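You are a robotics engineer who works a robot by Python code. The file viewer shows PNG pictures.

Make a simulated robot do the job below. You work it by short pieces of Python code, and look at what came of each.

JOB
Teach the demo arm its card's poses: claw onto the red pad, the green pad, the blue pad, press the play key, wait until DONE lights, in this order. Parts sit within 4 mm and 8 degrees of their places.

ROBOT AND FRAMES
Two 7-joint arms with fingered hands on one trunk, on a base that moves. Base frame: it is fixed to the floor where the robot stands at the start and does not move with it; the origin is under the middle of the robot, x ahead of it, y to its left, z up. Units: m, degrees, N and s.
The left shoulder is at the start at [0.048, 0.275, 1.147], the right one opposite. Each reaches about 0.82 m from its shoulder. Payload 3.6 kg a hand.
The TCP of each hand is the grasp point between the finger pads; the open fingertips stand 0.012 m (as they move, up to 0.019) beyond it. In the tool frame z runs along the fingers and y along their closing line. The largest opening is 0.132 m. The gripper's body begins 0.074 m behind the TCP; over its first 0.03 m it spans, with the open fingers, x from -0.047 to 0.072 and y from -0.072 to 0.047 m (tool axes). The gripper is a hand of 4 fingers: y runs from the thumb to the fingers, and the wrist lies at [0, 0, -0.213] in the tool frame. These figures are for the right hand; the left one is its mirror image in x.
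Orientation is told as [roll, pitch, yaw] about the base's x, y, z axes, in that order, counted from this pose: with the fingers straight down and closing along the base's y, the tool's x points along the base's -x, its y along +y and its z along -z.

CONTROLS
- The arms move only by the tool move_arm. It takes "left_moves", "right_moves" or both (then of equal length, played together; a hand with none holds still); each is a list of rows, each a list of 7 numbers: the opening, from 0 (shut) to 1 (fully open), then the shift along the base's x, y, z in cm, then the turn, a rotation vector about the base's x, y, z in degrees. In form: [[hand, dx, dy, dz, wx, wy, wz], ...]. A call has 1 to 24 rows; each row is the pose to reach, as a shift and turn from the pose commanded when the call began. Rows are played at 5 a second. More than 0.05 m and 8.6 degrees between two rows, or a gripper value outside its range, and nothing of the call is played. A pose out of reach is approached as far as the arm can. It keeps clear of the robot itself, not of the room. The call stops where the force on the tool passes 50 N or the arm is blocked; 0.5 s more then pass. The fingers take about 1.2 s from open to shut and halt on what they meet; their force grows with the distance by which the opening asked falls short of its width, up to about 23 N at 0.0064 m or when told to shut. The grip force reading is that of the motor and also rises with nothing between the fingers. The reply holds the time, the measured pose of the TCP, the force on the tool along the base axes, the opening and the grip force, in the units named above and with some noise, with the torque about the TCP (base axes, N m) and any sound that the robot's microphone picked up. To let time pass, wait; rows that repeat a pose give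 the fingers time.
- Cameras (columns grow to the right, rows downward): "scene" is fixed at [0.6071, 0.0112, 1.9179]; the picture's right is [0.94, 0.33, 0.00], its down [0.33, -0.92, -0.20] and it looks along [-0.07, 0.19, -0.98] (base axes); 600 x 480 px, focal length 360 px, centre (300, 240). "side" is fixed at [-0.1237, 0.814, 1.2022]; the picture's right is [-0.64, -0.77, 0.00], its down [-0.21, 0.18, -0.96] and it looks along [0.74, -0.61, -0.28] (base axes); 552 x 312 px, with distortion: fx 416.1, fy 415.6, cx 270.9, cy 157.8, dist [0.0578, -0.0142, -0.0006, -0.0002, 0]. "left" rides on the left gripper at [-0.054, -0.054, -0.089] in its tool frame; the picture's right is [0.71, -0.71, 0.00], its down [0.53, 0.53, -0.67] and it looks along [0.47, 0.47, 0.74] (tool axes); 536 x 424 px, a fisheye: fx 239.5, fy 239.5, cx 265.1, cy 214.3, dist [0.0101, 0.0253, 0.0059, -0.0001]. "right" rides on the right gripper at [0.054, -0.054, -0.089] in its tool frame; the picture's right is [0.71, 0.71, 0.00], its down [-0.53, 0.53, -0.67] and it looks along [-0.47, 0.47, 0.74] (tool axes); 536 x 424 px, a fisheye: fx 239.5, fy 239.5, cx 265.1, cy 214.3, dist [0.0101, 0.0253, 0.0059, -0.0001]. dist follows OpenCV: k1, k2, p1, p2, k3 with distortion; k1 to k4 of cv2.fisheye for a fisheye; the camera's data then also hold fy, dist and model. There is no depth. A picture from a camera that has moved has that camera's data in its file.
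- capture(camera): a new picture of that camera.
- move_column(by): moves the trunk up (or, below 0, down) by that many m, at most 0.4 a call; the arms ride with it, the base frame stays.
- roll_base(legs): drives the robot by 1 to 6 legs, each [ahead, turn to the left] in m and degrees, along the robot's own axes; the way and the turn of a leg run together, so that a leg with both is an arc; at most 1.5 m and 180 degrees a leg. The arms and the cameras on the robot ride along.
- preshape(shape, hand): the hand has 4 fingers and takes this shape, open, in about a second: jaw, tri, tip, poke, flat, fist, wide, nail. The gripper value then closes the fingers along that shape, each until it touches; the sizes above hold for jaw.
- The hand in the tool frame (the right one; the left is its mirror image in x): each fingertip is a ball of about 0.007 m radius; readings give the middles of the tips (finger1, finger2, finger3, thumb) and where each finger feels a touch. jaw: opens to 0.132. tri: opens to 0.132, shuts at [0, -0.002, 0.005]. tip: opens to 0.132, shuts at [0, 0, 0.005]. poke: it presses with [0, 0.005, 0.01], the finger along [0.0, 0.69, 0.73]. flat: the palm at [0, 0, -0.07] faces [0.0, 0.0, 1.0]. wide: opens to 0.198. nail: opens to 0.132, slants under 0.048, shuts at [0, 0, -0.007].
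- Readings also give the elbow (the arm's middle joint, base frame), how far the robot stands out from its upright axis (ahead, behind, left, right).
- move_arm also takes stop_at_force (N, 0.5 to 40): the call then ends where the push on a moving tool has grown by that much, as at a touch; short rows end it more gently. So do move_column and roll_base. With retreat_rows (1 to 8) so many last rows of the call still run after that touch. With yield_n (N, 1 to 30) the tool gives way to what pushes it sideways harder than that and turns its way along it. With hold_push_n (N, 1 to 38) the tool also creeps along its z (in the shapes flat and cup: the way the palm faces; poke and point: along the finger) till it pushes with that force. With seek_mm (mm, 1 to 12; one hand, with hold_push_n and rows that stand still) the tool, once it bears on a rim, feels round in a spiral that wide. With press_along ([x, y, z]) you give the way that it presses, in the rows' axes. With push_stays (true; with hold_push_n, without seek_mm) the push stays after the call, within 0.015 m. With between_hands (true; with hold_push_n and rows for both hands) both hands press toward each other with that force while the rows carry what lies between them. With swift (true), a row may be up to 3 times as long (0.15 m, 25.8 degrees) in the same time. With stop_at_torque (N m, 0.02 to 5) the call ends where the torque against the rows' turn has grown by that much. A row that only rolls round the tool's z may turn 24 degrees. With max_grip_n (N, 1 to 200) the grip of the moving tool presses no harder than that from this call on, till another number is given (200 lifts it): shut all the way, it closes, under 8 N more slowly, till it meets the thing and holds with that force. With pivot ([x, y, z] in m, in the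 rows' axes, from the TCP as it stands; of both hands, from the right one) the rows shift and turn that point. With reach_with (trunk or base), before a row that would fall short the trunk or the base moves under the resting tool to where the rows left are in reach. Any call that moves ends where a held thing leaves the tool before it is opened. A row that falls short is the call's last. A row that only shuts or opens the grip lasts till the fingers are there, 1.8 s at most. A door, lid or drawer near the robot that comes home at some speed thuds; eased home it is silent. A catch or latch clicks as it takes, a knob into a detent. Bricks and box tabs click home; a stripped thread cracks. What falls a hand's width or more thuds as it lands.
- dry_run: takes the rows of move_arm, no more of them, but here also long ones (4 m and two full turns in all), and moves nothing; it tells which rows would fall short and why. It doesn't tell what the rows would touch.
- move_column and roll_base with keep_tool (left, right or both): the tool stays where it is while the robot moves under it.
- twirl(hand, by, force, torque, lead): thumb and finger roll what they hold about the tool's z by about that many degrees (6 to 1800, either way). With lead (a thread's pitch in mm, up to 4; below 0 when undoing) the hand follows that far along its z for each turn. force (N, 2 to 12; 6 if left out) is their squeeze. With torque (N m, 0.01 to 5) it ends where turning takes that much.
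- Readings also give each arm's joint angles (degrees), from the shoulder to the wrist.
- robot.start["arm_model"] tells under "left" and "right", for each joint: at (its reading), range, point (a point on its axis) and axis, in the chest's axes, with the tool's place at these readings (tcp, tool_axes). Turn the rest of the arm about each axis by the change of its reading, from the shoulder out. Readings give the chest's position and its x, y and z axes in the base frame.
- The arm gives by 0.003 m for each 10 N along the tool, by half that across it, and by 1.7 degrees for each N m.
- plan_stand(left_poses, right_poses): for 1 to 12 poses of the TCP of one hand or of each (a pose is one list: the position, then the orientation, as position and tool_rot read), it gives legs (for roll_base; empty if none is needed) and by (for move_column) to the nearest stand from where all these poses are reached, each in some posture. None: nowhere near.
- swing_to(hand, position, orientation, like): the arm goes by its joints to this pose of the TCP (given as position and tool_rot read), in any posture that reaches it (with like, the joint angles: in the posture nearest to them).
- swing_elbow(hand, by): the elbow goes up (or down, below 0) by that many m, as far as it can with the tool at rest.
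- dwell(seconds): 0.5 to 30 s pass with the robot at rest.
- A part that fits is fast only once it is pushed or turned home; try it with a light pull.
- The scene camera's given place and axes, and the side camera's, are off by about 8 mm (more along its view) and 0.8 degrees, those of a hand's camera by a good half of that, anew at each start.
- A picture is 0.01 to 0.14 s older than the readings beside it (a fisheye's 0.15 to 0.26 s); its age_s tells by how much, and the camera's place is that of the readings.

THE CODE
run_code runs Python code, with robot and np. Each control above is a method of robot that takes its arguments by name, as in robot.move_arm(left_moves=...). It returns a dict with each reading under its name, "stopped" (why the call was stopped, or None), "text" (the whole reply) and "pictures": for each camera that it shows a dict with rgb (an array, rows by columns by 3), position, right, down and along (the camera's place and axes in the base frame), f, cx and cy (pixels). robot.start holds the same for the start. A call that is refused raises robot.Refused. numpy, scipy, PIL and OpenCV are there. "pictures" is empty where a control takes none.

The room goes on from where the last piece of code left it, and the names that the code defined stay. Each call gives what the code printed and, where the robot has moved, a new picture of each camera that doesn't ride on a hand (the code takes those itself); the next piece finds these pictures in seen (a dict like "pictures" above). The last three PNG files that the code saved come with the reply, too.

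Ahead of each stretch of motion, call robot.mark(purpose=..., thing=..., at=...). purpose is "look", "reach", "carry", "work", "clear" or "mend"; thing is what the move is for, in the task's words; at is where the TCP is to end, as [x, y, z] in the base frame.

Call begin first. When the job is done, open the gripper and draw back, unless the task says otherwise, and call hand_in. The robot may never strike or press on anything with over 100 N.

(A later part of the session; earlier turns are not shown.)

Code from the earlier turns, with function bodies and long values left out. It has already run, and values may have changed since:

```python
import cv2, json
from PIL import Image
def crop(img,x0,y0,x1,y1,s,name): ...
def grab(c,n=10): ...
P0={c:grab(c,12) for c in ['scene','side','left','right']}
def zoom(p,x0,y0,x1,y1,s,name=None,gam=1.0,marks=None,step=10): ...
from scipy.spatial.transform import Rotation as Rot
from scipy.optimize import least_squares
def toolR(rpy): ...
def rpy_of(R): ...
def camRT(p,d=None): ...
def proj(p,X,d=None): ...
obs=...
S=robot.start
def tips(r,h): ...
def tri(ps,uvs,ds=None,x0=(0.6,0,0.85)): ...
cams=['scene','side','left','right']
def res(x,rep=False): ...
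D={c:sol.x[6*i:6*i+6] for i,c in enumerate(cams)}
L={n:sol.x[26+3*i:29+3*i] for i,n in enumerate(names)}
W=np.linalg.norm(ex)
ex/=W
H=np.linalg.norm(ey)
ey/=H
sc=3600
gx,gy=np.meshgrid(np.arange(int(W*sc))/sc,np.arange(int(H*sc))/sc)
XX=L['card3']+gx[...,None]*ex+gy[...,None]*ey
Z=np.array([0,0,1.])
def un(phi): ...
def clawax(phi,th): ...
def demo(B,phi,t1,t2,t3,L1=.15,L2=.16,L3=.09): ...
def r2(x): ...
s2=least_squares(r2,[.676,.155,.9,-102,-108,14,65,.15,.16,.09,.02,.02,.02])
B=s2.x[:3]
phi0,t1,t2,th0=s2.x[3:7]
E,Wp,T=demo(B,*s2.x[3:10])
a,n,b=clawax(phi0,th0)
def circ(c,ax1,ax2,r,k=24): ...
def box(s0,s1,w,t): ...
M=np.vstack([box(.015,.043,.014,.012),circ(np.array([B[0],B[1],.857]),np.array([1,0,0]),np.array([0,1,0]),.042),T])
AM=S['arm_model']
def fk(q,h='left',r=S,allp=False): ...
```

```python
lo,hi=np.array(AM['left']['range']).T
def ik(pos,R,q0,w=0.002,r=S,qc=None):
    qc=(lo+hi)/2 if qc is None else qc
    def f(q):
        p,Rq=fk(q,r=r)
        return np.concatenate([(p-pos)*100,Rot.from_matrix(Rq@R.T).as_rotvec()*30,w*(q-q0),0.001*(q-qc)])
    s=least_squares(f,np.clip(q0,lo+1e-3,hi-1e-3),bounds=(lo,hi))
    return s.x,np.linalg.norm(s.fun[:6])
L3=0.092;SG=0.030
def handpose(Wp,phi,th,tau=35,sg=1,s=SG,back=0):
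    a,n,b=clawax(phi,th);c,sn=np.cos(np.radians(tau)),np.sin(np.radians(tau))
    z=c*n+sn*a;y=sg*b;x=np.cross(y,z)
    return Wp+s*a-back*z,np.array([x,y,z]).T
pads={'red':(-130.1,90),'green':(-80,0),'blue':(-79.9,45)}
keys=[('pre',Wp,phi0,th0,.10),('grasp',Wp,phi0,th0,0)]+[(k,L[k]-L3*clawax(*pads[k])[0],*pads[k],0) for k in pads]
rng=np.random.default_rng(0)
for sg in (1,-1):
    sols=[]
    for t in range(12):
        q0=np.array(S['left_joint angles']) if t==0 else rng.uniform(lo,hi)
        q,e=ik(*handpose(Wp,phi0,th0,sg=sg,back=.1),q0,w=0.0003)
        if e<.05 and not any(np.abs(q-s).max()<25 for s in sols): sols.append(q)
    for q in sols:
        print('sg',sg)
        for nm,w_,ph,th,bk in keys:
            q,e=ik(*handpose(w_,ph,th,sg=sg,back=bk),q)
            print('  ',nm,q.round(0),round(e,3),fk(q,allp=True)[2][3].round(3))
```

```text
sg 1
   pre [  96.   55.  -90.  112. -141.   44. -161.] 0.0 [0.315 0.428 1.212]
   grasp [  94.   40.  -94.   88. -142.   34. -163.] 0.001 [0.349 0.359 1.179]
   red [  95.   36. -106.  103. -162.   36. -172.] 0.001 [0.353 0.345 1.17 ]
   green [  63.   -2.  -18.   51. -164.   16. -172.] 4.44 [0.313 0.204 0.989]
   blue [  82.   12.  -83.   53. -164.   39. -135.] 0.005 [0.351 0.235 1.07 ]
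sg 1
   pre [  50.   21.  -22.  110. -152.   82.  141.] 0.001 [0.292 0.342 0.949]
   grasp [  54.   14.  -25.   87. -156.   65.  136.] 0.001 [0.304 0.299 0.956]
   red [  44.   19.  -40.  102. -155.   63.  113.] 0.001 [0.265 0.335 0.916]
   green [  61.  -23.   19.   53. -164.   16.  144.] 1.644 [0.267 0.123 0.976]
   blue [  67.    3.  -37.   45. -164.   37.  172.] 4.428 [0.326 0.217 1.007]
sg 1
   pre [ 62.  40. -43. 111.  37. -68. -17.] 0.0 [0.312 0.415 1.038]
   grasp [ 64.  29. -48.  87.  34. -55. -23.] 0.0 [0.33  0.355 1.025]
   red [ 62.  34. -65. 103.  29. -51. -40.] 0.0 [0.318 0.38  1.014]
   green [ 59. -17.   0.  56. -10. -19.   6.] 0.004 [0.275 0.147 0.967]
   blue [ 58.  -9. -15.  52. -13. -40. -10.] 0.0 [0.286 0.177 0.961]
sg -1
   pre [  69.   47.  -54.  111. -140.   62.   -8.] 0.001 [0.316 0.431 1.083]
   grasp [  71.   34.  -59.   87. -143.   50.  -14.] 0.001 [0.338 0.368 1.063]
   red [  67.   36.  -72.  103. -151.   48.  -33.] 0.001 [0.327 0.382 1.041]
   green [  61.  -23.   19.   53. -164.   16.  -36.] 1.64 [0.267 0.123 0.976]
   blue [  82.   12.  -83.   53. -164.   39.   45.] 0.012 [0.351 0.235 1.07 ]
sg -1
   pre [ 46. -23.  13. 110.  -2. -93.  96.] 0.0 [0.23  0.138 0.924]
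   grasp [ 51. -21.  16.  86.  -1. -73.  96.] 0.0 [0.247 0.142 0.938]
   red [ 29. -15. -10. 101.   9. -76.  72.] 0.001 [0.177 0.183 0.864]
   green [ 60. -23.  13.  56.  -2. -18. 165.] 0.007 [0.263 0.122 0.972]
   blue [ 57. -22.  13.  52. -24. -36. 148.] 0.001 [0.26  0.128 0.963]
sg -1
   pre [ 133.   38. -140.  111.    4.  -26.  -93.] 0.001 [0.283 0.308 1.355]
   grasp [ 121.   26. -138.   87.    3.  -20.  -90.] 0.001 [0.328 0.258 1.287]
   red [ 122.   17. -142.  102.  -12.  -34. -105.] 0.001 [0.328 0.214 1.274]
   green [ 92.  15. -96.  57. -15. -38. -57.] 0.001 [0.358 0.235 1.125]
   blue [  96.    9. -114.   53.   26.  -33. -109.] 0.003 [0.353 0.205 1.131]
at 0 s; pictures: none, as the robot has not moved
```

```python
def ik(pos,R,q0,h,w=0.002,r=S,qc=None,wc=0.001):
    lo,hi=np.array(AM[h]['range']).T
    qc=(lo+hi)/2 if qc is None else qc
    def f(q):
        p,Rq=fk(q,h,r=r)
        return np.concatenate([(p-pos)*100,Rot.from_matrix(Rq@R.T).as_rotvec()*30,w*(q-q0),wc*(q-qc)])
    s=least_squares(f,np.clip(q0,lo+1e-3,hi-1e-3),bounds=(lo,hi))
    return s.x,np.linalg.norm(s.fun[:6])
SG=0.033
def handpose(Wp,phi,th,h='right',cam=180,tau=0,s=SG,back=0):
    # cam: direction of the hand camera, angle from +a toward +b
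    a,n,b=clawax(phi,th);c,sn=np.cos(np.radians(tau)),np.sin(np.radians(tau))
    z=c*n+sn*a;a2=c*a-sn*n
    d=np.cos(np.radians(cam))*a2+np.sin(np.radians(cam))*b
    e=np.cross(z,d)
    # right: d=(x-y)/sqrt2, e=(x+y)/sqrt2 ; left: d=(-x-y)/sqrt2, e=(x-y)/sqrt2
    if h=='right': x=(d+e)/2**.5;y=(e-d)/2**.5
    else: x=(e-d)/2**.5;y=-(d+e)/2**.5
    return Wp+s*a-back*z,np.array([x,y,z]).T
for h in ['right','left']:
  lo,hi=np.array(AM[h]['range']).T
  for dz in (0,-.1):
    r=dict(S);r['chest position']=np.array(S['chest position'])+[0,0,dz]
    sols=[]
    for t in range(10):
        q0=np.array(S[h+'_joint angles']) if t==0 else rng.uniform(lo,hi)
        q,e=ik(*handpose(Wp,phi0,th0,h,back=.08),q0,h,w=0.0001,r=r)
        if e<.05 and not any(np.abs(q-s).max()<35 for s in sols): sols.append(q)
    for q in sols:
        print(h,dz)
        for nm,w_,ph,th,bk in keys:
            q,e=ik(*handpose(w_,ph,th,h,back=bk*.8),q,h,r=r)
            print('  ',nm,q.round(0),round(e,3),fk(q,h,r=r,allp=True)[2][3].round(3))
```

```text
right 0
   pre [  89.    0.  -96.   72.    4. -102. -136.] 0.0 [ 0.337 -0.165  1.09 ]
   grasp [  87.   -0.  -94.   55.    1.  -85. -139.] 0.001 [ 0.335 -0.166  1.08 ]
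   red [  73.  -14.  -89.   43.   -6. -113. -112.] 0.001 [ 0.282 -0.119  1.002]
   green [ 109.   24. -130.   78.    1.  -57. -167.] 0.002 [ 0.351 -0.263  1.224]
   blue [  85.   16. -113.   60.  -15.  -58. -132.] 0.001 [ 0.355 -0.254  1.079]
right 0
   pre [ 39. -23. -34.  71. 105.  67.  -2.] 0.001 [ 0.196 -0.124  0.905]
   grasp [ 52. -23. -19.  54. 102.  58.   5.] 0.001 [ 0.236 -0.117  0.944]
   red [ 51. -23. -44.  42. 112.  99.  49.] 0.006 [ 0.224 -0.11   0.939]
   green [ 73.  31. -71.  79. 163.  51. -39.] 0.003 [ 0.344 -0.348  1.064]
   blue [ 53.  11. -50.  59. 131.  38.   6.] 0.002 [ 0.295 -0.274  0.943]
right 0
   pre [ 107.   -5. -117.   72. -148.   96.   62.] 0.001 [ 0.32 -0.12  1.16]
   grasp [ 101.   -4. -119.   55. -152.   81.   57.] 0.001 [ 0.326 -0.13   1.134]
   red [  88.  -18. -118.   43. -143.  109.   83.] 0.001 [ 0.286 -0.092  1.053]
   green [ 119.   12. -147.   76. -164.   55.   25.] 2.292 [ 0.333 -0.192  1.248]
   blue [ 100.    0. -147.   58. -164.   58.   67.] 2.52 [ 0.342 -0.166  1.13 ]
right -0.1
   pre [ 104.    6.  -95.   81.   18. -103. -138.] 0.0 [ 0.342 -0.171  1.078]
   grasp [ 101.    7.  -95.   65.   14.  -88. -142.] 0.001 [ 0.345 -0.177  1.061]
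   red [ 104.   -8. -111.   62.   44. -115.  -97.] 0.002 [ 0.314 -0.108  1.043]
   green [ 129.   20. -147.   82.   11.  -47. -154.] 0.001 [ 0.308 -0.216  1.214]
   blue [ 105.   19. -126.   73.    1.  -59. -127.] 0.0 [ 0.357 -0.243  1.091]
right -0.1
   pre [ 50. -23. -31.  79. -66. -75. 164.] 0.001 [ 0.228 -0.114  0.838]
   grasp [ 60. -19. -21.  64. -62. -66. 171.] 0.001 [ 0.265 -0.122  0.874]
   red [ 36. -23. -32.  93. -78. -88. 172.] 11.028 [ 0.185 -0.127  0.796]
   green [ 64.  20. -34.  82.  -9. -50.  98.] 0.002 [ 0.334 -0.311  0.915]
   blue [ 46. -13.  -2.  72. -30. -26. 113.] 0.002 [ 0.247 -0.177  0.816]
right -0.1
   pre [ 50. -23. -30.  79. 114.  75. -16.] 0.0 [ 0.228 -0.114  0.838]
   grasp [ 59. -23. -16.  64. 112.  62. -11.] 0.001 [ 0.253 -0.109  0.871]
   red [ 51. -23. -36.  61. 104.  99.  29.] 0.002 [ 0.229 -0.111  0.842]
   green [  58.  -14.   10.   81.  164.   42. -132.] 0.348 [ 0.281 -0.163  0.862]
   blue [ 47. -21.  10.  72. 156.  22. -86.] 0.0 [ 0.234 -0.143  0.823]
right -0.1
   pre [ 116.    4. -109.   80. -145.   96.   55.] 0.001 [ 0.32  -0.142  1.13 ]
   grasp [ 111.    4. -111.   65. -149.   83.   50.] 0.001 [ 0.331 -0.152  1.104]
   red [ 104.   -8. -111.   62. -136.  115.   83.] 0.001 [ 0.314 -0.108  1.043]
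   green [ 130.   18. -147.   81. -164.   47.   24.] 1.129 [ 0.306 -0.207  1.215]
   blue [ 115.    7. -147.   72. -164.   56.   71.] 1.12 [ 0.335 -0.173  1.12 ]
left 0
   pre [  61.   34.  -74.  108.  -27.  -72. -106.] 0.0 [0.313 0.382 1.005]
   grasp [  66.   28.  -73.   88.  -25.  -60. -102.] 0.0 [0.33  0.345 1.019]
   red [  60.   35.  -86.   98.  -49.  -43. -107.] 0.0 [0.306 0.39  0.998]
   green [ 90. -18. -66.  11. -19. -55. -34.] 0.957 [0.284 0.079 1.087]
   blue [ 77. -18. -82.  11. -21. -55. -64.] 1.734 [0.278 0.101 1.022]
left 0
   pre [ 27.   7. -33. 107. 147.  47.  25.] 0.001 [0.188 0.29  0.851]
   grasp [ 38.   3. -28.  87. 147.  38.  29.] 0.001 [0.236 0.26  0.884]
   red [ 34.  24. -52.  97. 145.  21.  29.] 0.001 [0.22  0.371 0.887]
   green [ 88. -20. -41.  11. 136.  54. 143.] 0.956 [0.284 0.079 1.086]
   blue [ 74. -18. -59.  11. 136.  54. 113.] 1.732 [0.278 0.101 1.021]
left 0
   pre [ 15. -23. -11. 106. -16. -31. 154.] 0.001 [0.11  0.152 0.851]
   grasp [ 31. -23.  -0.  87. -17. -25. 157.] 0.002 [0.178 0.146 0.881]
   red [ 21.   9. -32.  97.  16. -16. 138.] 0.001 [0.159 0.309 0.838]
   green [ 87. -23.  -5.  11. 101.  51. 141.] 0.96 [0.284 0.079 1.087]
   blue [ 72. -21. -23.  11. 100.  50. 111.] 1.738 [0.278 0.101 1.022]
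left -0.1
   pre [ 28. -23. -10. 113. -19. -50. 157.] 0.001 [0.163 0.144 0.775]
   grasp [ 42. -23.   1.  94. -18. -41. 158.] 0.001 [0.213 0.137 0.81 ]
   red [ 25.   2. -23. 108.  20. -36. 130.] 0.001 [0.176 0.273 0.745]
   green [ 98. -23.  23.  12.  88.  50. 129.] 0.065 [0.287 0.075 1.037]
   blue [ 88. -22.  18.   2.  72.  50. 106.] 0.76 [0.294 0.09  0.993]
left -0.1
   pre [  77.   40.  -75.  115.  -10.  -78. -106.] 0.0 [0.339 0.387 0.999]
   grasp [  80.   34.  -75.   96.   -9.  -64. -105.] 0.0 [0.35  0.354 1.003]
   red [  74.   42.  -87.  110.  -31.  -47. -113.] 0.0 [0.33  0.402 0.98 ]
   green [100. -15. -56.  13. -15. -57. -46.] 0.072 [0.291 0.078 1.038]
   blue [ 82.  -7. -70.  32. -20. -65. -80.] 0.001 [0.316 0.138 0.958]
left -0.1
   pre [ 37.   3. -26. 114. 159.  60.  11.] 0.001 [0.23  0.262 0.779]
   grasp [ 46.   1. -22.  94. 160.  50.  14.] 0.001 [0.268 0.245 0.815]
   red [ 47.  32. -55. 110. 164.  35.  24.] 0.002 [0.273 0.396 0.851]
   green [ 97. -18. -28.  13. 138.  55. 130.] 0.077 [0.29  0.078 1.034]
   blue [ 72. -17. -23.  32. 116.  55.  87.] 0.002 [0.29  0.119 0.92 ]
at 0 s; pictures: none, as the robot has not moved
```

```python
def stand(turn,ahead=0,dz=0):
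    r=dict(S);Rz=Rot.from_euler('z',turn,degrees=True).as_matrix()
    t=np.radians(turn);sh=np.array([np.sin(t)/t,(1-np.cos(t))/t,0])*ahead if turn else np.array([ahead,0,0])
    r['chest position']=Rz@np.array(S['chest position'])+sh+[0,0,dz];r['chest axes']=np.array(S['chest axes'])@Rz.T
    return r
h='left'
for turn,ah in [(-15,0),(-20,0),(-25,0),(-20,.04)]:
    r=stand(turn,ah);q=np.array([61,34,-74,108,-27,-72,-106.]);print(turn,ah,'hands',fk(S['left_joint angles'],'left',r)[0],fk(S['right_joint angles'],'right',r)[0])
    for nm,w_,ph,th,bk in keys:
        q,e=ik(*handpose(w_,ph,th,h,back=bk*.8),q,h,r=r)
        print('  ',nm,q.round(0),round(e,3),fk(q,h,r=r,allp=True)[2][3].round(3))
        if nm=='pre': qp=q
    if (turn,ah)==(-20,0):
        for t in np.linspace(0,1,11):
            p,R,pts=fk((1-t)*np.array(S['left_joint angles'])+t*qp,h,r,True);print('    swing',round(t,1),p.round(3),R[:,2].round(2),pts[5].round(3))
rs=[robot.capture(camera='side') for i in range(20)]
print(rs[0].keys())
if 'left_position' in rs[0]:
    A=np.array([x['left_position']+x['left_tool_rot']+x['robot x, y, heading'] for x in rs]);print(A.mean(0),A.std(0))
```

```text
-15 0 hands [0.5571 0.1271 1.1885] [ 0.3625 -0.206   1.1595]
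   pre [  51.   50.  -70.  124.  -29.  -84. -107.] 0.001 [0.373 0.387 1.007]
   grasp [  56.   47.  -68.  107.  -25.  -72. -104.] 0.0 [0.388 0.363 1.017]
   red [  49.   52.  -81.  113.  -49.  -53. -113.] 0.0 [0.362 0.4   0.997]
   green [ 67.   7. -45.  60. -37. -78. -55.] 0.002 [0.378 0.144 1.004]
   blue [ 59.  10. -60.  54. -38. -76. -81.] 0.0 [0.367 0.172 0.966]
-20 0 hands [0.5661 0.078  1.1885] [ 0.3432 -0.2368  1.1595]
   pre [  47.   56.  -69.  128.  -30.  -88. -106.] 0.001 [0.393 0.385 1.011]
   grasp [  52.   53.  -66.  113.  -26.  -75. -103.] 0.0 [0.406 0.365 1.02 ]
   red [  44.   57.  -78.  118.  -50.  -57. -113.] 0.0 [0.379 0.399 0.999]
   green [ 62.  13. -43.  69. -38. -82. -58.] 0.002 [0.398 0.151 0.987]
   blue [ 55.  17. -58.  64. -38. -81. -84.] 0.0 [0.388 0.185 0.954]
    swing 0.0 [0.566 0.078 1.188] [ 0. -0. -1.] [0.566 0.078 1.401]
    swing 0.1 [0.572 0.008 1.141] [ 0.   -0.27 -0.96] [0.571 0.065 1.346]
    swing 0.2 [ 0.563 -0.056  1.11 ] [-0.03 -0.53 -0.85] [0.569 0.056 1.291]
    swing 0.3 [ 0.549 -0.108  1.095] [-0.06 -0.75 -0.66] [0.561 0.051 1.236]
    swing 0.4 [ 0.538 -0.142  1.094] [-0.04 -0.9  -0.43] [0.547 0.05  1.184]
    swing 0.5 [ 0.536 -0.157  1.098] [ 0.04 -0.98 -0.18] [0.526 0.052 1.136]
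    swing 0.6 [ 0.545 -0.151  1.099] [ 0.2  -0.98  0.03] [0.501 0.057 1.092]
    swing 0.7 [ 0.562 -0.125  1.09 ] [ 0.42 -0.89  0.17] [0.472 0.064 1.053]
    swing 0.8 [ 0.578 -0.08   1.065] [ 0.66 -0.72  0.21] [0.438 0.074 1.021]
    swing 0.9 [ 0.585 -0.019  1.025] [ 0.86 -0.5   0.14] [0.403 0.086 0.995]
    swing 1.0 [0.573 0.053 0.976] [ 0.98 -0.22  0.  ] [0.366 0.099 0.976]
-25 0 hands [0.5707 0.0284 1.1885] [ 0.3212 -0.2658  1.1595]
   pre [  43.   61.  -68.  133.  -31.  -92. -105.] 0.001 [0.412 0.382 1.018]
   grasp [  47.   60.  -64.  118.  -26.  -79. -102.] 0.0 [0.424 0.366 1.026]
   red [  39.   62.  -76.  122.  -51.  -60. -113.] 0.001 [0.396 0.397 1.004]
   green [ 57.  19. -40.  78. -39. -86. -61.] 0.001 [0.417 0.155 0.973]
   blue [ 50.  24. -55.  73. -38. -85. -86.] 0.001 [0.408 0.194 0.946]
-20 0.04 hands [0.6052 0.0711 1.1885] [ 0.3824 -0.2437  1.1595]
   pre [  45.   55.  -70.  135.  -34.  -94. -109.] 0.001 [0.424 0.382 0.999]
   grasp [  49.   54.  -66.  121.  -28.  -81. -105.] 0.0 [0.437 0.369 1.012]
   red [  41.   57.  -80.  124.  -51.  -62. -117.] 0.001 [0.408 0.401 0.991]
   green [ 57.  13. -42.  81. -41. -88. -63.] 0.001 [0.427 0.156 0.964]
   blue [ 50.  19. -58.  76. -40. -88. -87.] 0.001 [0.419 0.199 0.938]
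dict_keys(['stopped', 'text', 'taken', 'pictures'])
at 0 s; pictures: none, as the robot has not moved
```

```python
ppre,Rpre=handpose(Wp,phi0,th0,'left',back=.10)
robot.mark(purpose='reach',thing="the demo arm's claw",at=ppre.round(4).tolist())
r1=robot.roll_base(legs=[[0,-15]])
print(r1['text'])
P1={c:grab(c,8) for c in ['left','right']}
qp,e=ik(ppre,Rpre,np.array([51,50,-70,124,-29,-84,-107.]),'left',r=r1);print(qp,e)
def demo_pts(E,Wp,T,B=B):
    return np.vstack([np.linspace(B,E,12),np.linspace(E,Wp,12),np.linspace(Wp,T,8)])
obst=np.vstack([demo_pts(E,Wp,T),np.linspace(L['gfoot'],L['green'],12)])
for t in np.linspace(0,1,21):
    p,R,pts=fk((1-t)*np.array(r1['left_joint angles'])+t*qp,'left',r1,True)
    hp=p+np.array([[.073,0,.005],[-.073,0,.005],[0,.073,.005],[0,-.073,.005],[-.054,-.054,-.089],[0,0,-.1]])@R.T
    print(round(t,2),p.round(3),round(np.linalg.norm(hp[:,None]-obst[None],axis=2).min()-.03,3))
zoom(P1['left'],0,0,536,424,2,'a.png',0.8,step=20)
zoom(P1['right'],0,0,536,424,2,'b.png',0.8,step=20)
```

```text
clock: 1.9
left_position: [0.5572, 0.1396, 1.1861]
left_tool_rot: [-0.1, 0.2, -15.1]
left_wrist_force: [-0.7, -0.1, 0.5]
left_torque: [0.01, -0.02, -0.03]
left_finger_gap: 0.1319
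left_grip_force: 0.1
left_shape: jaw
left_fingertips: [[-0.0723, -0.0002, 0.0044], [0.0, 0.074, 0.0056], [0.0723, 0.0006, 0.0049], [0.0007, -0.0731, 0.0052]]
left_joint angles: [106.4, 56.6, -64.7, 70.8, -74.5, 115.3, -47.4]
left_elbow: [0.394, 0.3429, 1.2726]
right_position: [0.3631, -0.1939, 1.1575]
right_tool_rot: [0.0, 0.1, -14.9]
right_wrist_force: [0.1, 0.3, 0.5]
right_torque: [0.01, 0.01, 0.0]
right_finger_gap: 0.132
right_grip_force: 0.0
right_shape: jaw
right_fingertips: [[0.0726, -0.0005, 0.0046], [0.0003, 0.0731, 0.0048], [-0.0719, 0.0002, 0.0049], [-0.001, -0.0732, 0.0047]]
right_joint angles: [101.7, 41.4, -50.4, 93.4, 108.8, -115.3, -9.1]
right_elbow: [0.2315, -0.4178, 1.2426]
trunk travel left (down, up): [-0.4, 0.276]
robot x, y, heading: [0.0014, 0.0123, -15.2]
stands out: [0.587, 0.25, 0.489, 0.426]
chest position: [0.0086, 0.0121, 1.1222]
chest axes: [[0.9653, -0.2584, -0.0386], [0.2586, 0.966, 0.0], [0.0373, -0.01, 0.9993]]
[  49.9129   47.5928  -70.0324  125.8378  -30.4872  -87.3106 -109.3552] 0.0005993124387361076
0.0 [0.557 0.141 1.188] 0.131
0.05 [0.564 0.104 1.162] 0.114
0.1 [0.567 0.066 1.14 ] 0.088
0.15 [0.565 0.03  1.122] 0.068
0.2 [ 0.561 -0.004  1.108] 0.055
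0.25 [ 0.555 -0.035  1.099] 0.057
0.3 [ 0.548 -0.062  1.093] 0.077
0.35 [ 0.541 -0.085  1.091] 0.1
0.4 [ 0.535 -0.103  1.092] 0.121
0.45 [ 0.531 -0.116  1.094] 0.125
0.5 [ 0.53  -0.124  1.097] 0.125
0.55 [ 0.532 -0.126  1.099] 0.123
0.6 [ 0.536 -0.123  1.099] 0.12
0.65 [ 0.542 -0.115  1.097] 0.116
0.7 [ 0.549 -0.102  1.091] 0.113
0.75 [ 0.557 -0.084  1.081] 0.105
0.8 [ 0.563 -0.062  1.067] 0.077
0.85 [ 0.567 -0.037  1.049] 0.048
0.9 [ 0.568 -0.008  1.027] 0.029
0.95 [0.563 0.024 1.002] 0.04
1.0 [0.554 0.057 0.976] 0.067
at 2 s; pictures: scene, side, a.png, b.png
```

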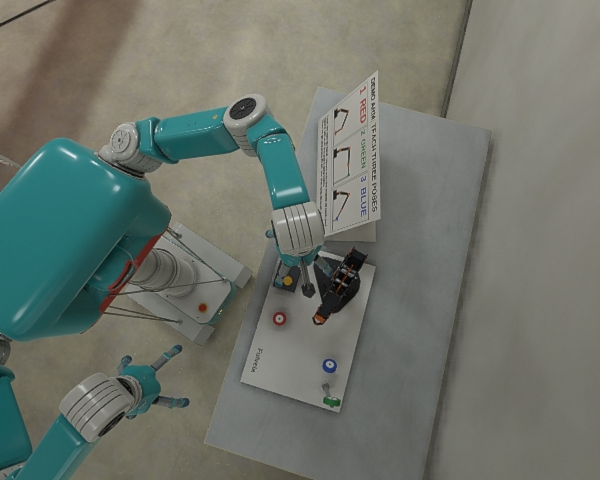

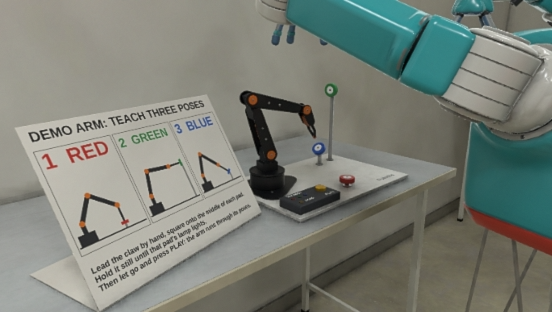

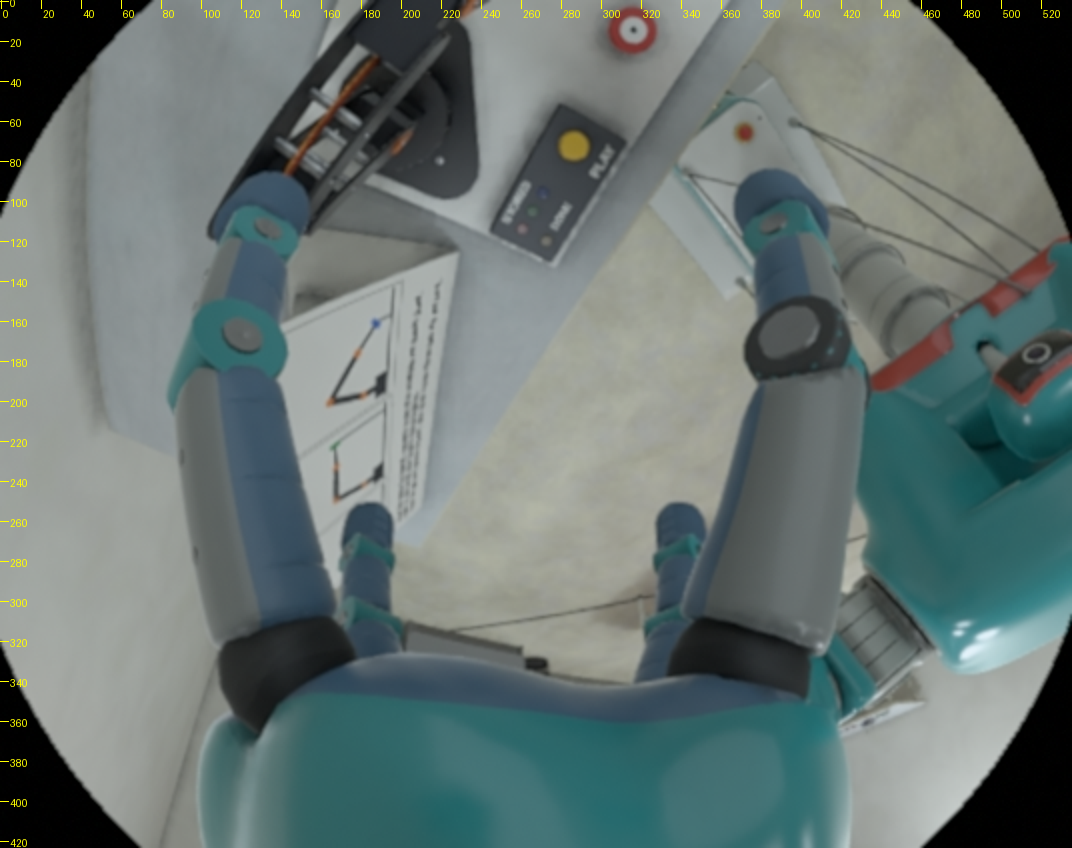

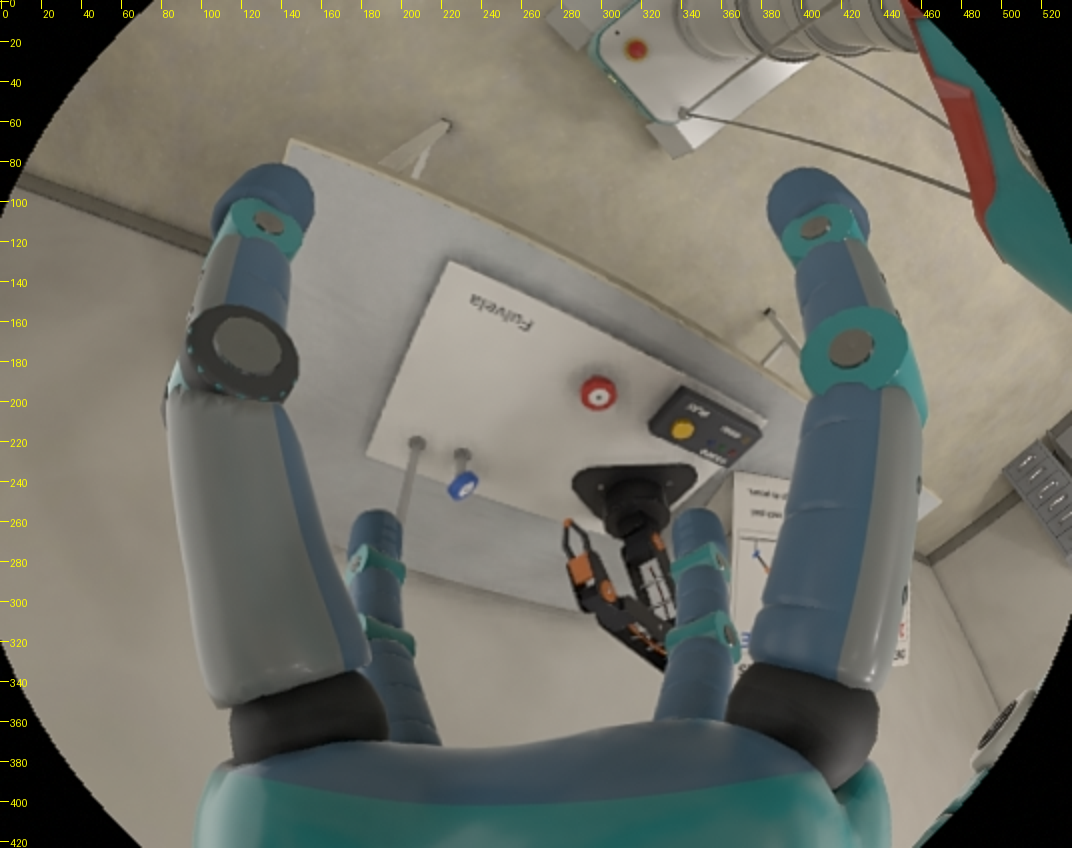

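```python
ppre,Rpre=handpose(Wp,phi0,th0,'left',back=.105)
qp,e=ik(ppre,Rpre,qp,'left',r=r1)
print(ppre,rpy_of(Rpre),qp)
robot.mark(purpose='reach',thing="the demo arm's claw",at=ppre.round(4).tolist())
r2_=robot.swing_to(hand='left',position=ppre.tolist(),orientation=rpy_of(Rpre).tolist(),like=qp.tolist())
print(r2_['text'])
P2={c:grab(c,8) for c in ['left','right','scene','side']}
zoom(P2['left'],0,0,536,424,3,'a.png',0.7,step=20)
```

```text
[0.549  0.058  0.9763] [-90.     -19.8845  77.3076] [  48.9705   47.4112  -69.5291  126.727   -31.1007  -87.7176 -110.1936]
clock: 7.5
left_position: [0.5488, 0.0586, 0.9767]
left_tool_rot: [-89.9, -19.6, 77.2]
left_wrist_force: [0.5, 0.0, 0.1]
left_torque: [0.01, -0.02, 0.03]
left_finger_gap: 0.1319
left_grip_force: 0.1
left_shape: jaw
left_fingertips: [[-0.0723, -0.0002, 0.0044], [0.0, 0.074, 0.0056], [0.0723, 0.0006, 0.0049], [0.0007, -0.0731, 0.0052]]
left_joint angles: [47.4, 47.0, -67.6, 127.2, -31.5, -87.1, -111.7]
left_elbow: [0.3631, 0.3923, 0.9836]
right_position: [0.365, -0.1934, 1.1567]
right_tool_rot: [0.0, 0.1, -14.9]
right_wrist_force: [0.6, -0.1, -0.1]
right_torque: [-0.01, -0.02, -0.03]
right_finger_gap: 0.132
right_grip_force: 0.1
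right_shape: jaw
right_fingertips: [[0.0726, -0.0005, 0.0046], [0.0003, 0.0731, 0.0048], [-0.0719, 0.0002, 0.0049], [-0.001, -0.0732, 0.0047]]
right_joint angles: [101.6, 41.4, -50.2, 93.4, 108.6, -115.4, -9.1]
right_elbow: [0.2341, -0.4167, 1.2392]
trunk travel left (down, up): [-0.4, 0.276]
robot x, y, heading: [0.0014, 0.0123, -15.2]
stands out: [0.534, 0.255, 0.525, 0.425]
chest position: [0.0089, 0.012, 1.1218]
chest axes: [[0.9653, -0.2582, -0.039], [0.2584, 0.966, 0.0], [0.0377, -0.0101, 0.9992]]
at 8 s; pictures: scene, side, a.png
```

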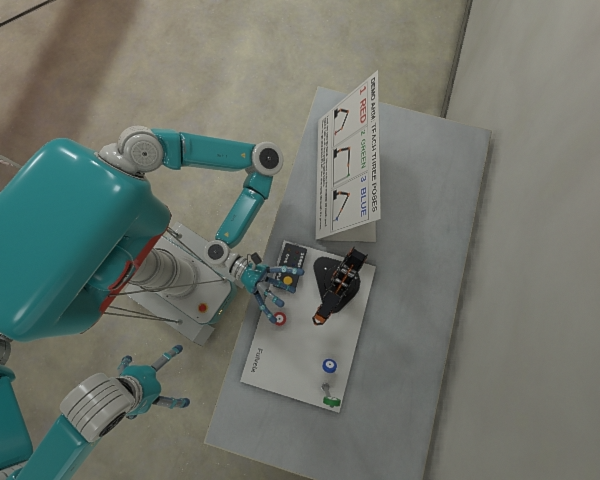

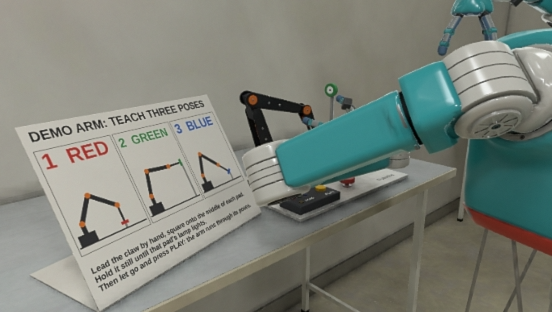

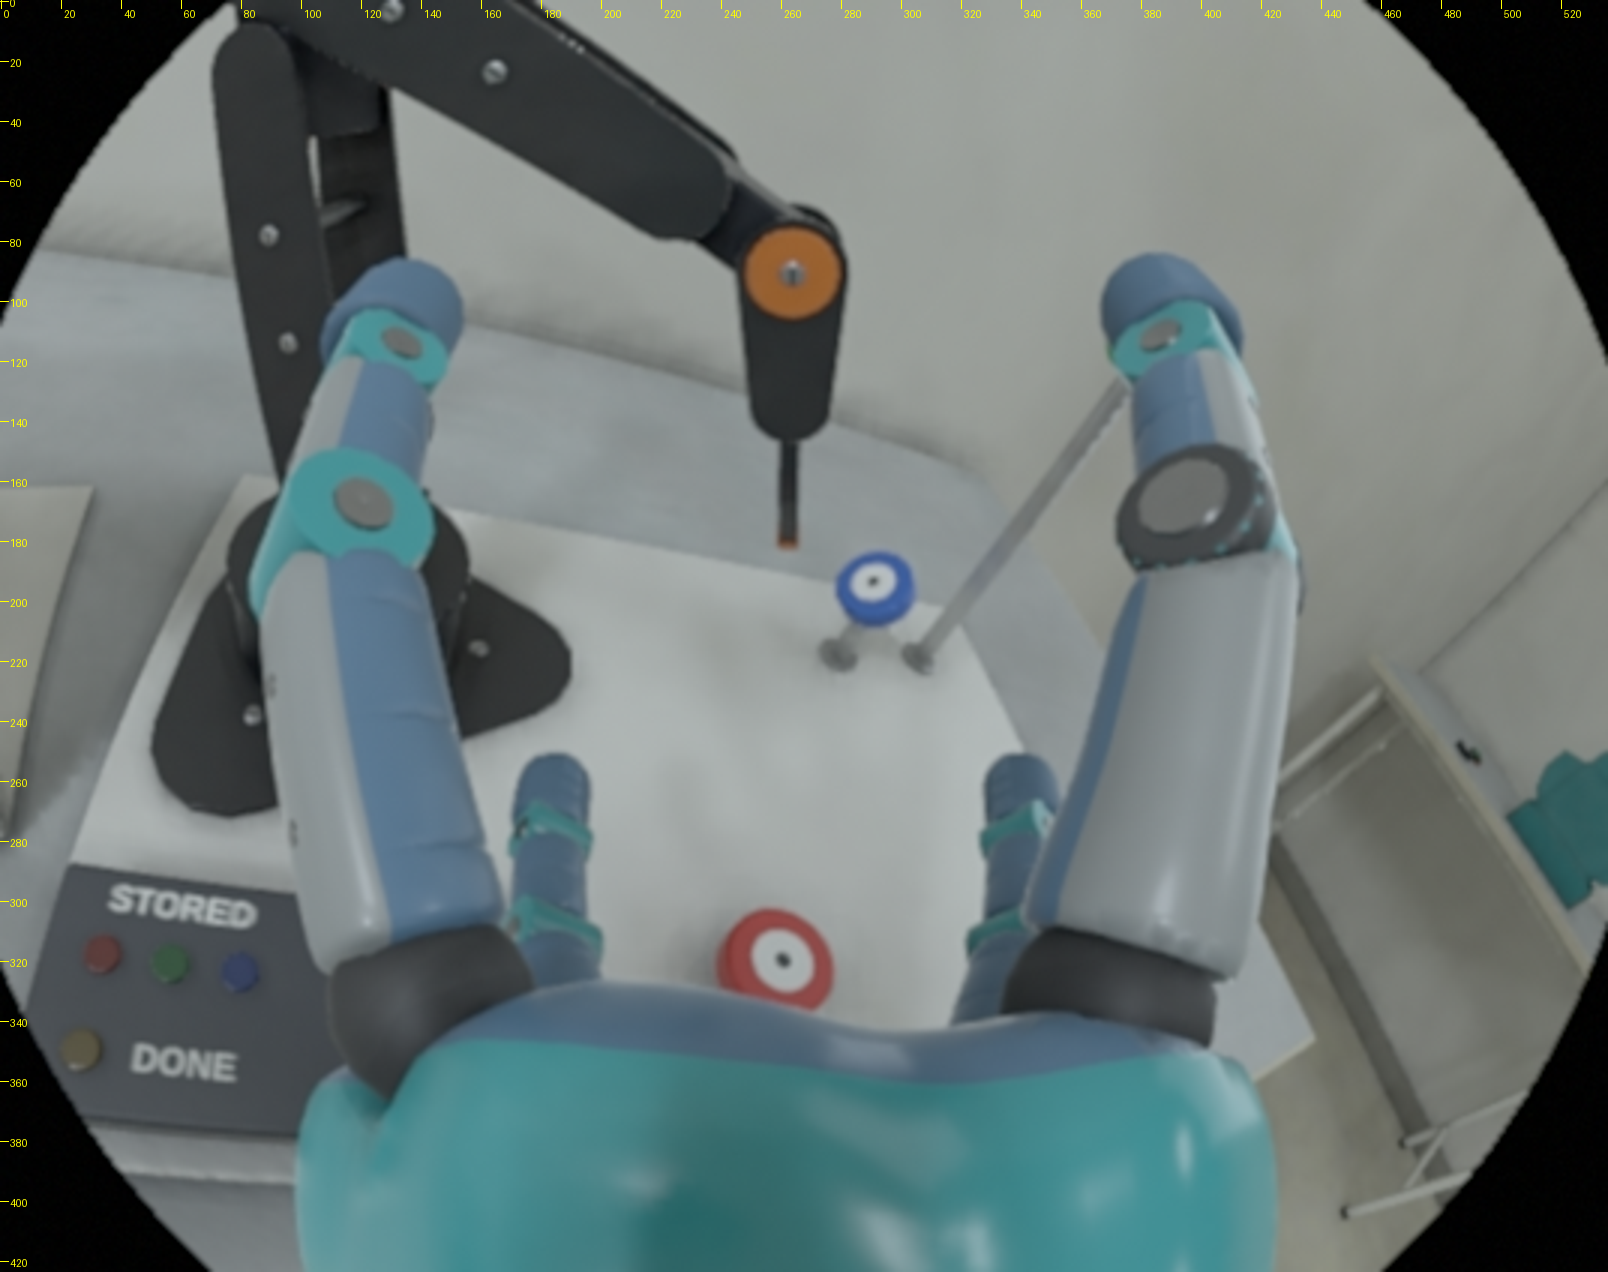

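```python
mk=lambda p,c,ns: proj(p,np.array([L[k] for k in ns]),D[c])
ns=['wcap','tip','blue','red','bfoot','gfoot','lr','lg','lb','ld','ps1','fs1','fs2','us1','play','scap','ecap','green']
for nm,p,c in [('P2l',P2['left'],'left'),('P1l',P1['left'],'left'),('P1r',P1['right'],'right')]:
    print(nm,{k:tuple(v.round(1).tolist()) for k,v in zip(ns,mk(p,c,ns))})
zoom(P2['left'],200,40,330,235,7,'a.png',0.6,mk(P2['left'],'left',ns))
zoom(P1['right'],190,180,385,335,7,'b.png',0.6)
zoom(P2['scene'],225,235,345,345,10,'c.png',0.6,proj(P2['scene'],tips(r2_,'left'),D['scene']))
```

```text
P2l {'wcap': (262.5, 97.0), 'tip': (263.1, 181.2), 'blue': (290.2, 195.5), 'red': (261.5, 319.6), 'bfoot': (278.7, 219.7), 'gfoot': (305.1, 220.6), 'lr': (40.7, 319.3), 'lg': (63.2, 322.6), 'lb': (85.5, 325.0), 'ld': (33.9, 350.2), 'ps1': (86.6, 241.7), 'fs1': (130.8, 11.4), 'fs2': (165.5, 31.2), 'us1': (91.8, 84.2), 'play': (144.8, 328.9), 'scap': (109.5, 165.8), 'ecap': (83.9, -17.3), 'green': (377.5, 113.1)}
P1l {'wcap': (237.5, 2.2), 'tip': (252.3, -20.6), 'blue': (240.7, -87.1), 'red': (316.2, 14.5), 'bfoot': (245.5, -77.9), 'gfoot': (258.5, -110.7), 'lr': (261.1, 113.2), 'lg': (266.2, 104.3), 'lb': (271.3, 95.4), 'ld': (273.2, 119.4), 'ps1': (220.1, 80.2), 'fs1': (165.9, 90.8), 'fs2': (183.7, 66.9), 'us1': (176.8, 93.8), 'play': (286.5, 72.3), 'scap': (200.9, 70.8), 'ecap': (142.9, 126.0), 'green': (246.2, -233.0)}
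P1r {'wcap': (302.9, 294.6), 'tip': (281.5, 260.5), 'blue': (231.6, 244.1), 'red': (297.8, 198.2), 'bfoot': (229.7, 226.9), 'gfoot': (207.3, 221.0), 'lr': (364.2, 225.9), 'lg': (358.9, 223.2), 'lb': (353.5, 220.6), 'ld': (371.2, 219.6), 'ps1': (333.7, 241.4), 'fs1': (335.7, 318.8), 'fs2': (328.0, 313.1), 'us1': (337.3, 297.7), 'play': (339.5, 214.8), 'scap': (327.3, 270.3), 'ecap': (346.3, 327.1), 'green': (197.8, 302.0)}
at 8 s; pictures: a.png, b.png, c.png
```

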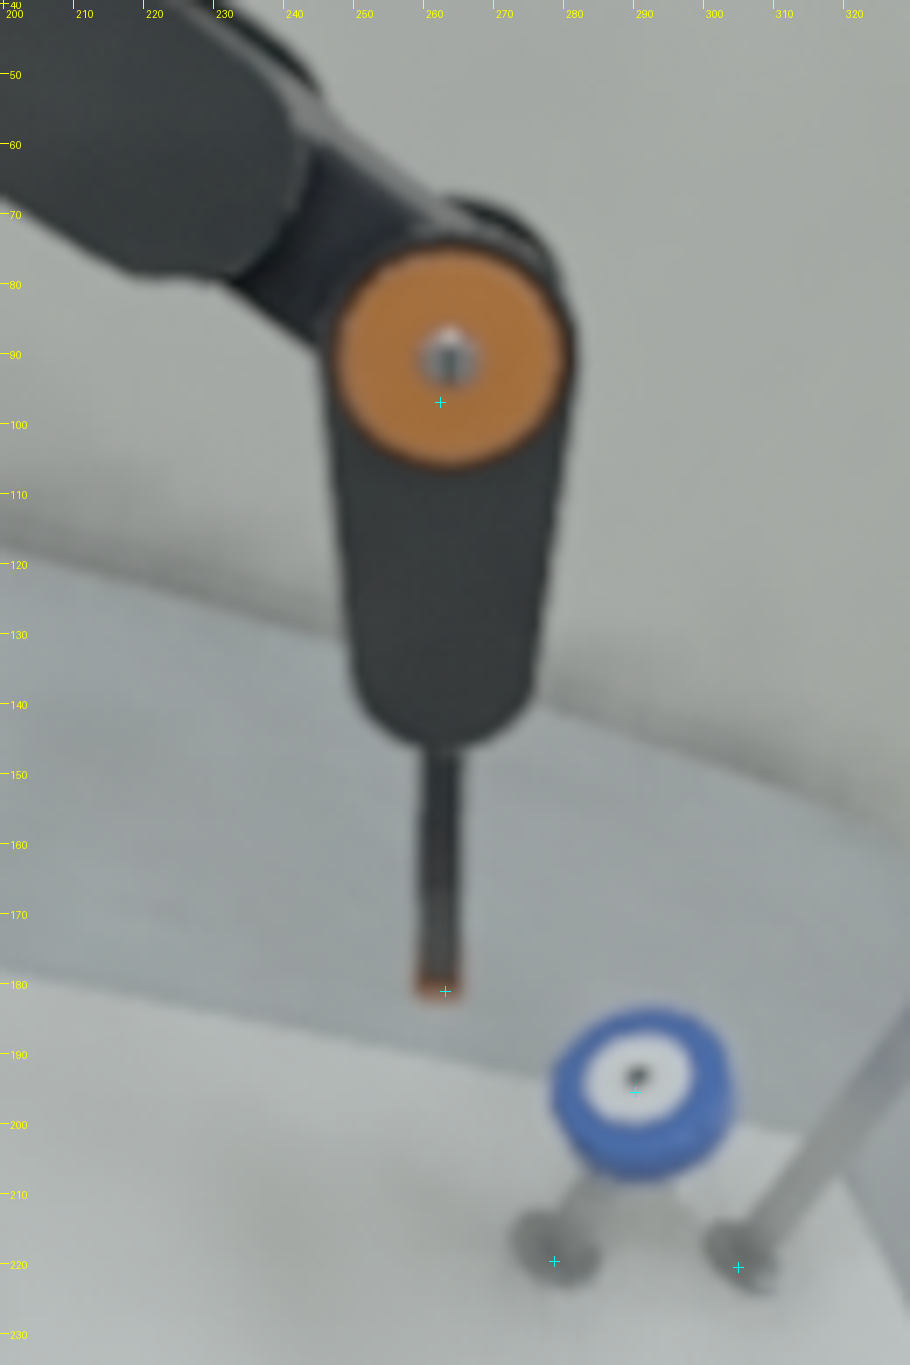

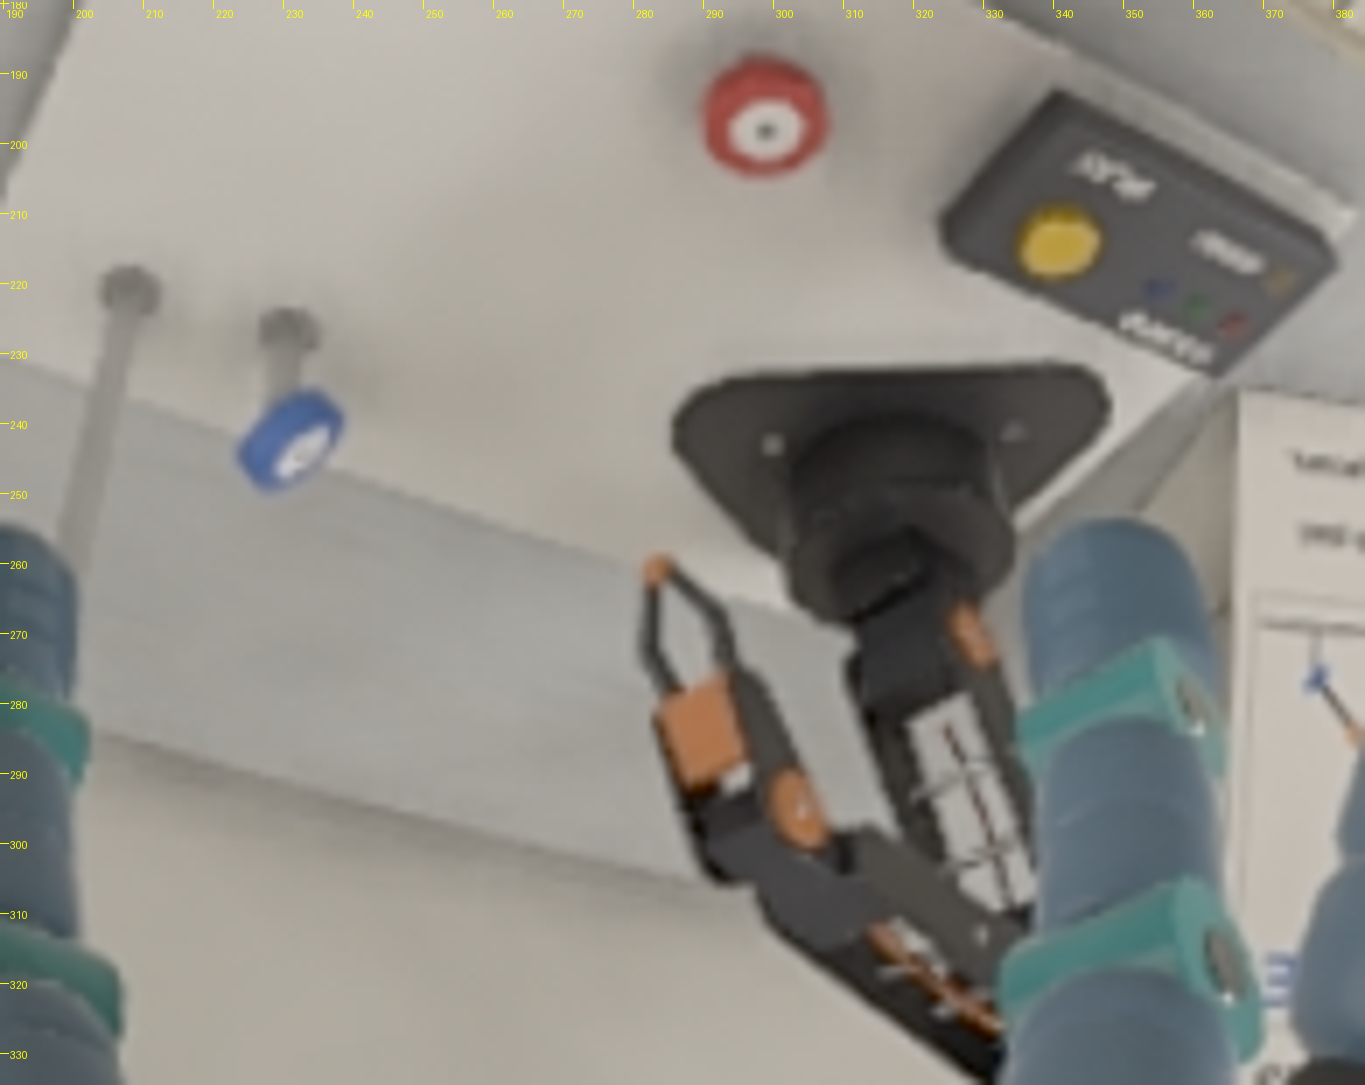

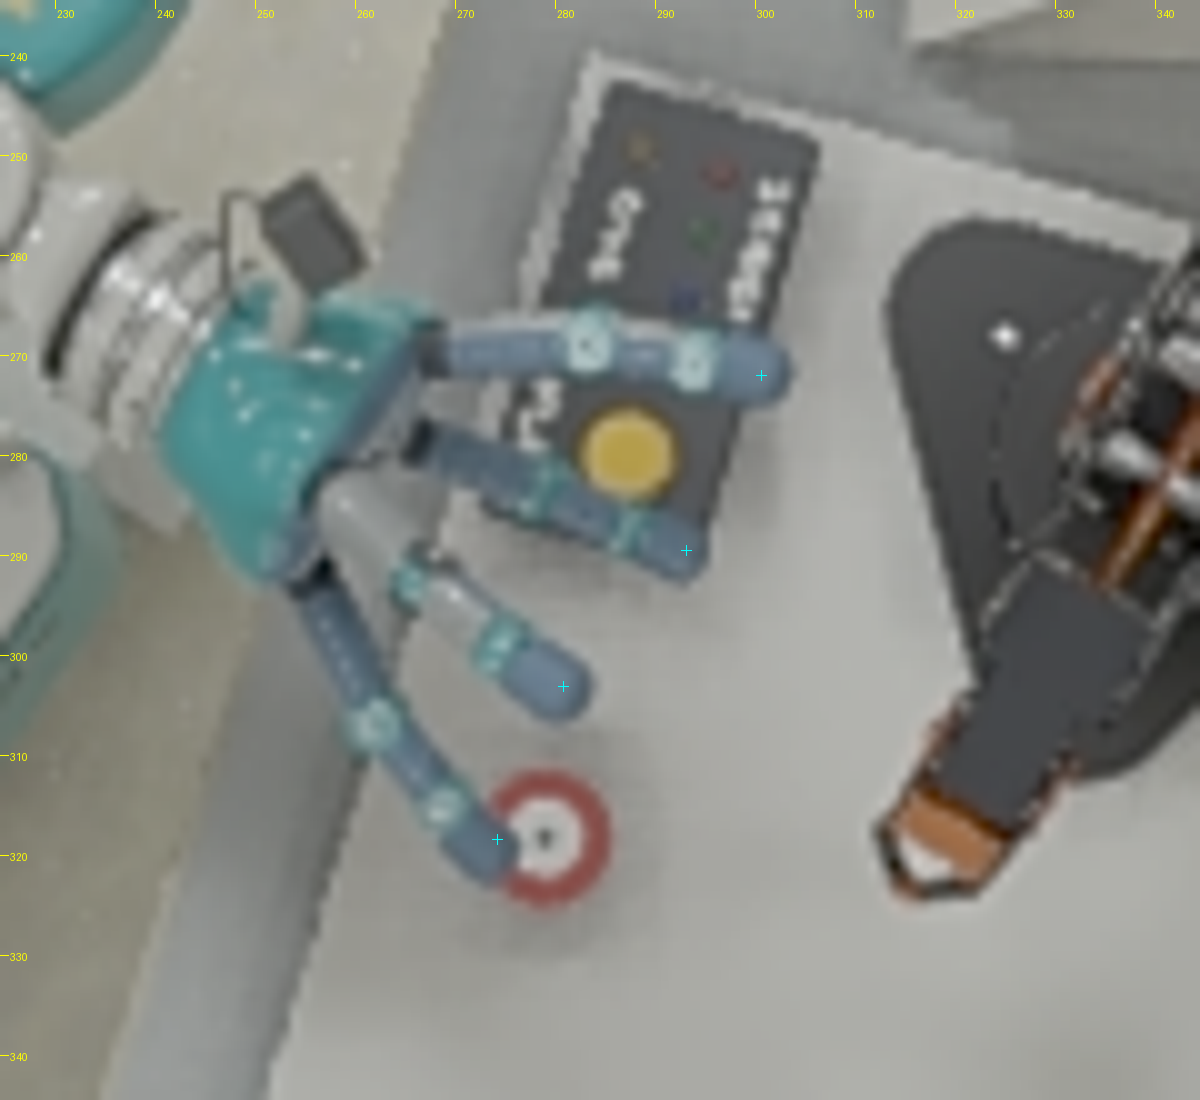

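```python
views=[(c,P0[c],dict(obs[c])) for c in cams]
views[1][2]['us2']=(265.4,138.6);views[3][2]['ps2']=(245.2,221.8)
for v in views:
    for k in ['bx1','bx2','B3']: v[2].pop(k,None)
views+=[('left',P2['left'],dict(wcap=(263.8,90.6),tip=(262.2,179.3),blue=(290.6,193.2),red=(260.5,319.5),bfoot=(278.9,217.9),gfoot=(305.6,219.1),lr=(33.5,317.5),lg=(56.2,320.8),lb=(79.5,323.5),ld=(26.5,349.2),ps1=(83.8,237.8),ps2=(159.2,215.5),fs1=(130.2,2.5),fs2=(164.5,23.2),us1=(89.2,77.8),us2=(95.5,113.5))),
('right',P1['right'],dict(red=(299.1,198.2),blue=(232.1,244.4),tip=(283.4,260.8),wcap=(304.1,295.1),scap=(328.5,270.1),play=(340.9,214.6),lr=(365.5,225.8),lg=(360.2,223.2),lb=(354.9,220.5),ld=(372.5,219.4),ps1=(334.5,241.2),ps2=(299.8,242.9),gfoot=(208.1,221.2),bfoot=(230.8,226.5),fs2=(329.6,312.9))),
('left',P1['left'],dict(red=(316,14.3),play=(286.5,72.5),lr=(260,114),lg=(265.5,105),lb=(271,96),ld=(272.5,120),ps1=(219.5,79.5)))]
CM={'left':(np.array([-.054,-.054,-.089]),np.array([[.7071,-.7071,0],[.5257,.5257,-.6688],[.4729,.4729,.7434]]).T),'right':(np.array([.054,-.054,-.089]),np.array([[.7071,.7071,0],[-.5257,.5257,-.6688],[-.4729,.4729,.7434]]).T)}
for rr,pp in [(S,P0),(r1,P1),(r2_,P2)]:
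  for h in ['left','right']:
    Rt=toolR(rr[h+'_tool_rot']);R,t=camRT(pp[h]);print(h,(t-rr[h+'_position'])@Rt,(Rt.T@R).T.round(4).tolist())
a_=[robot.capture(camera='left')['pictures']['left']['position'] for i in range(5)];print(np.array(a_))
```

```text
left [-0.0515 -0.0533 -0.0882] [[0.7072, -0.707, 0.0], [0.5263, 0.5264, -0.6678], [0.4721, 0.4723, 0.7443]]
right [ 0.0538 -0.0548 -0.0873] [[0.7053, 0.7089, 0.0026], [-0.5257, 0.5254, -0.669], [-0.4756, 0.4705, 0.7432]]
left [-0.0534 -0.0532 -0.0883] [[0.7063, -0.7079, 0.0036], [0.5283, 0.5236, -0.6684], [0.4713, 0.474, 0.7438]]
right [ 0.0536 -0.0538 -0.088 ] [[0.7068, 0.7074, 0.001], [-0.5256, 0.5261, -0.6685], [-0.4735, 0.472, 0.7437]]
left [-0.0519 -0.0529 -0.0896] [[0.7077, -0.7065, 0.0011], [0.5271, 0.5269, -0.6667], [0.4705, 0.4724, 0.7453]]
right [ 0.0554 -0.0553 -0.0881] [[0.7056, 0.7086, -0.0003], [-0.5272, 0.5247, -0.6684], [-0.4735, 0.4718, 0.7438]]
[[0.4684 0.1087 1.0441]
 [0.4684 0.1087 1.0441]
 [0.4684 0.1087 1.0441]
 [0.4684 0.1087 1.0441]
 [0.4684 0.1087 1.0441]]
at 8 s; pictures: none, as the robot has not moved
```

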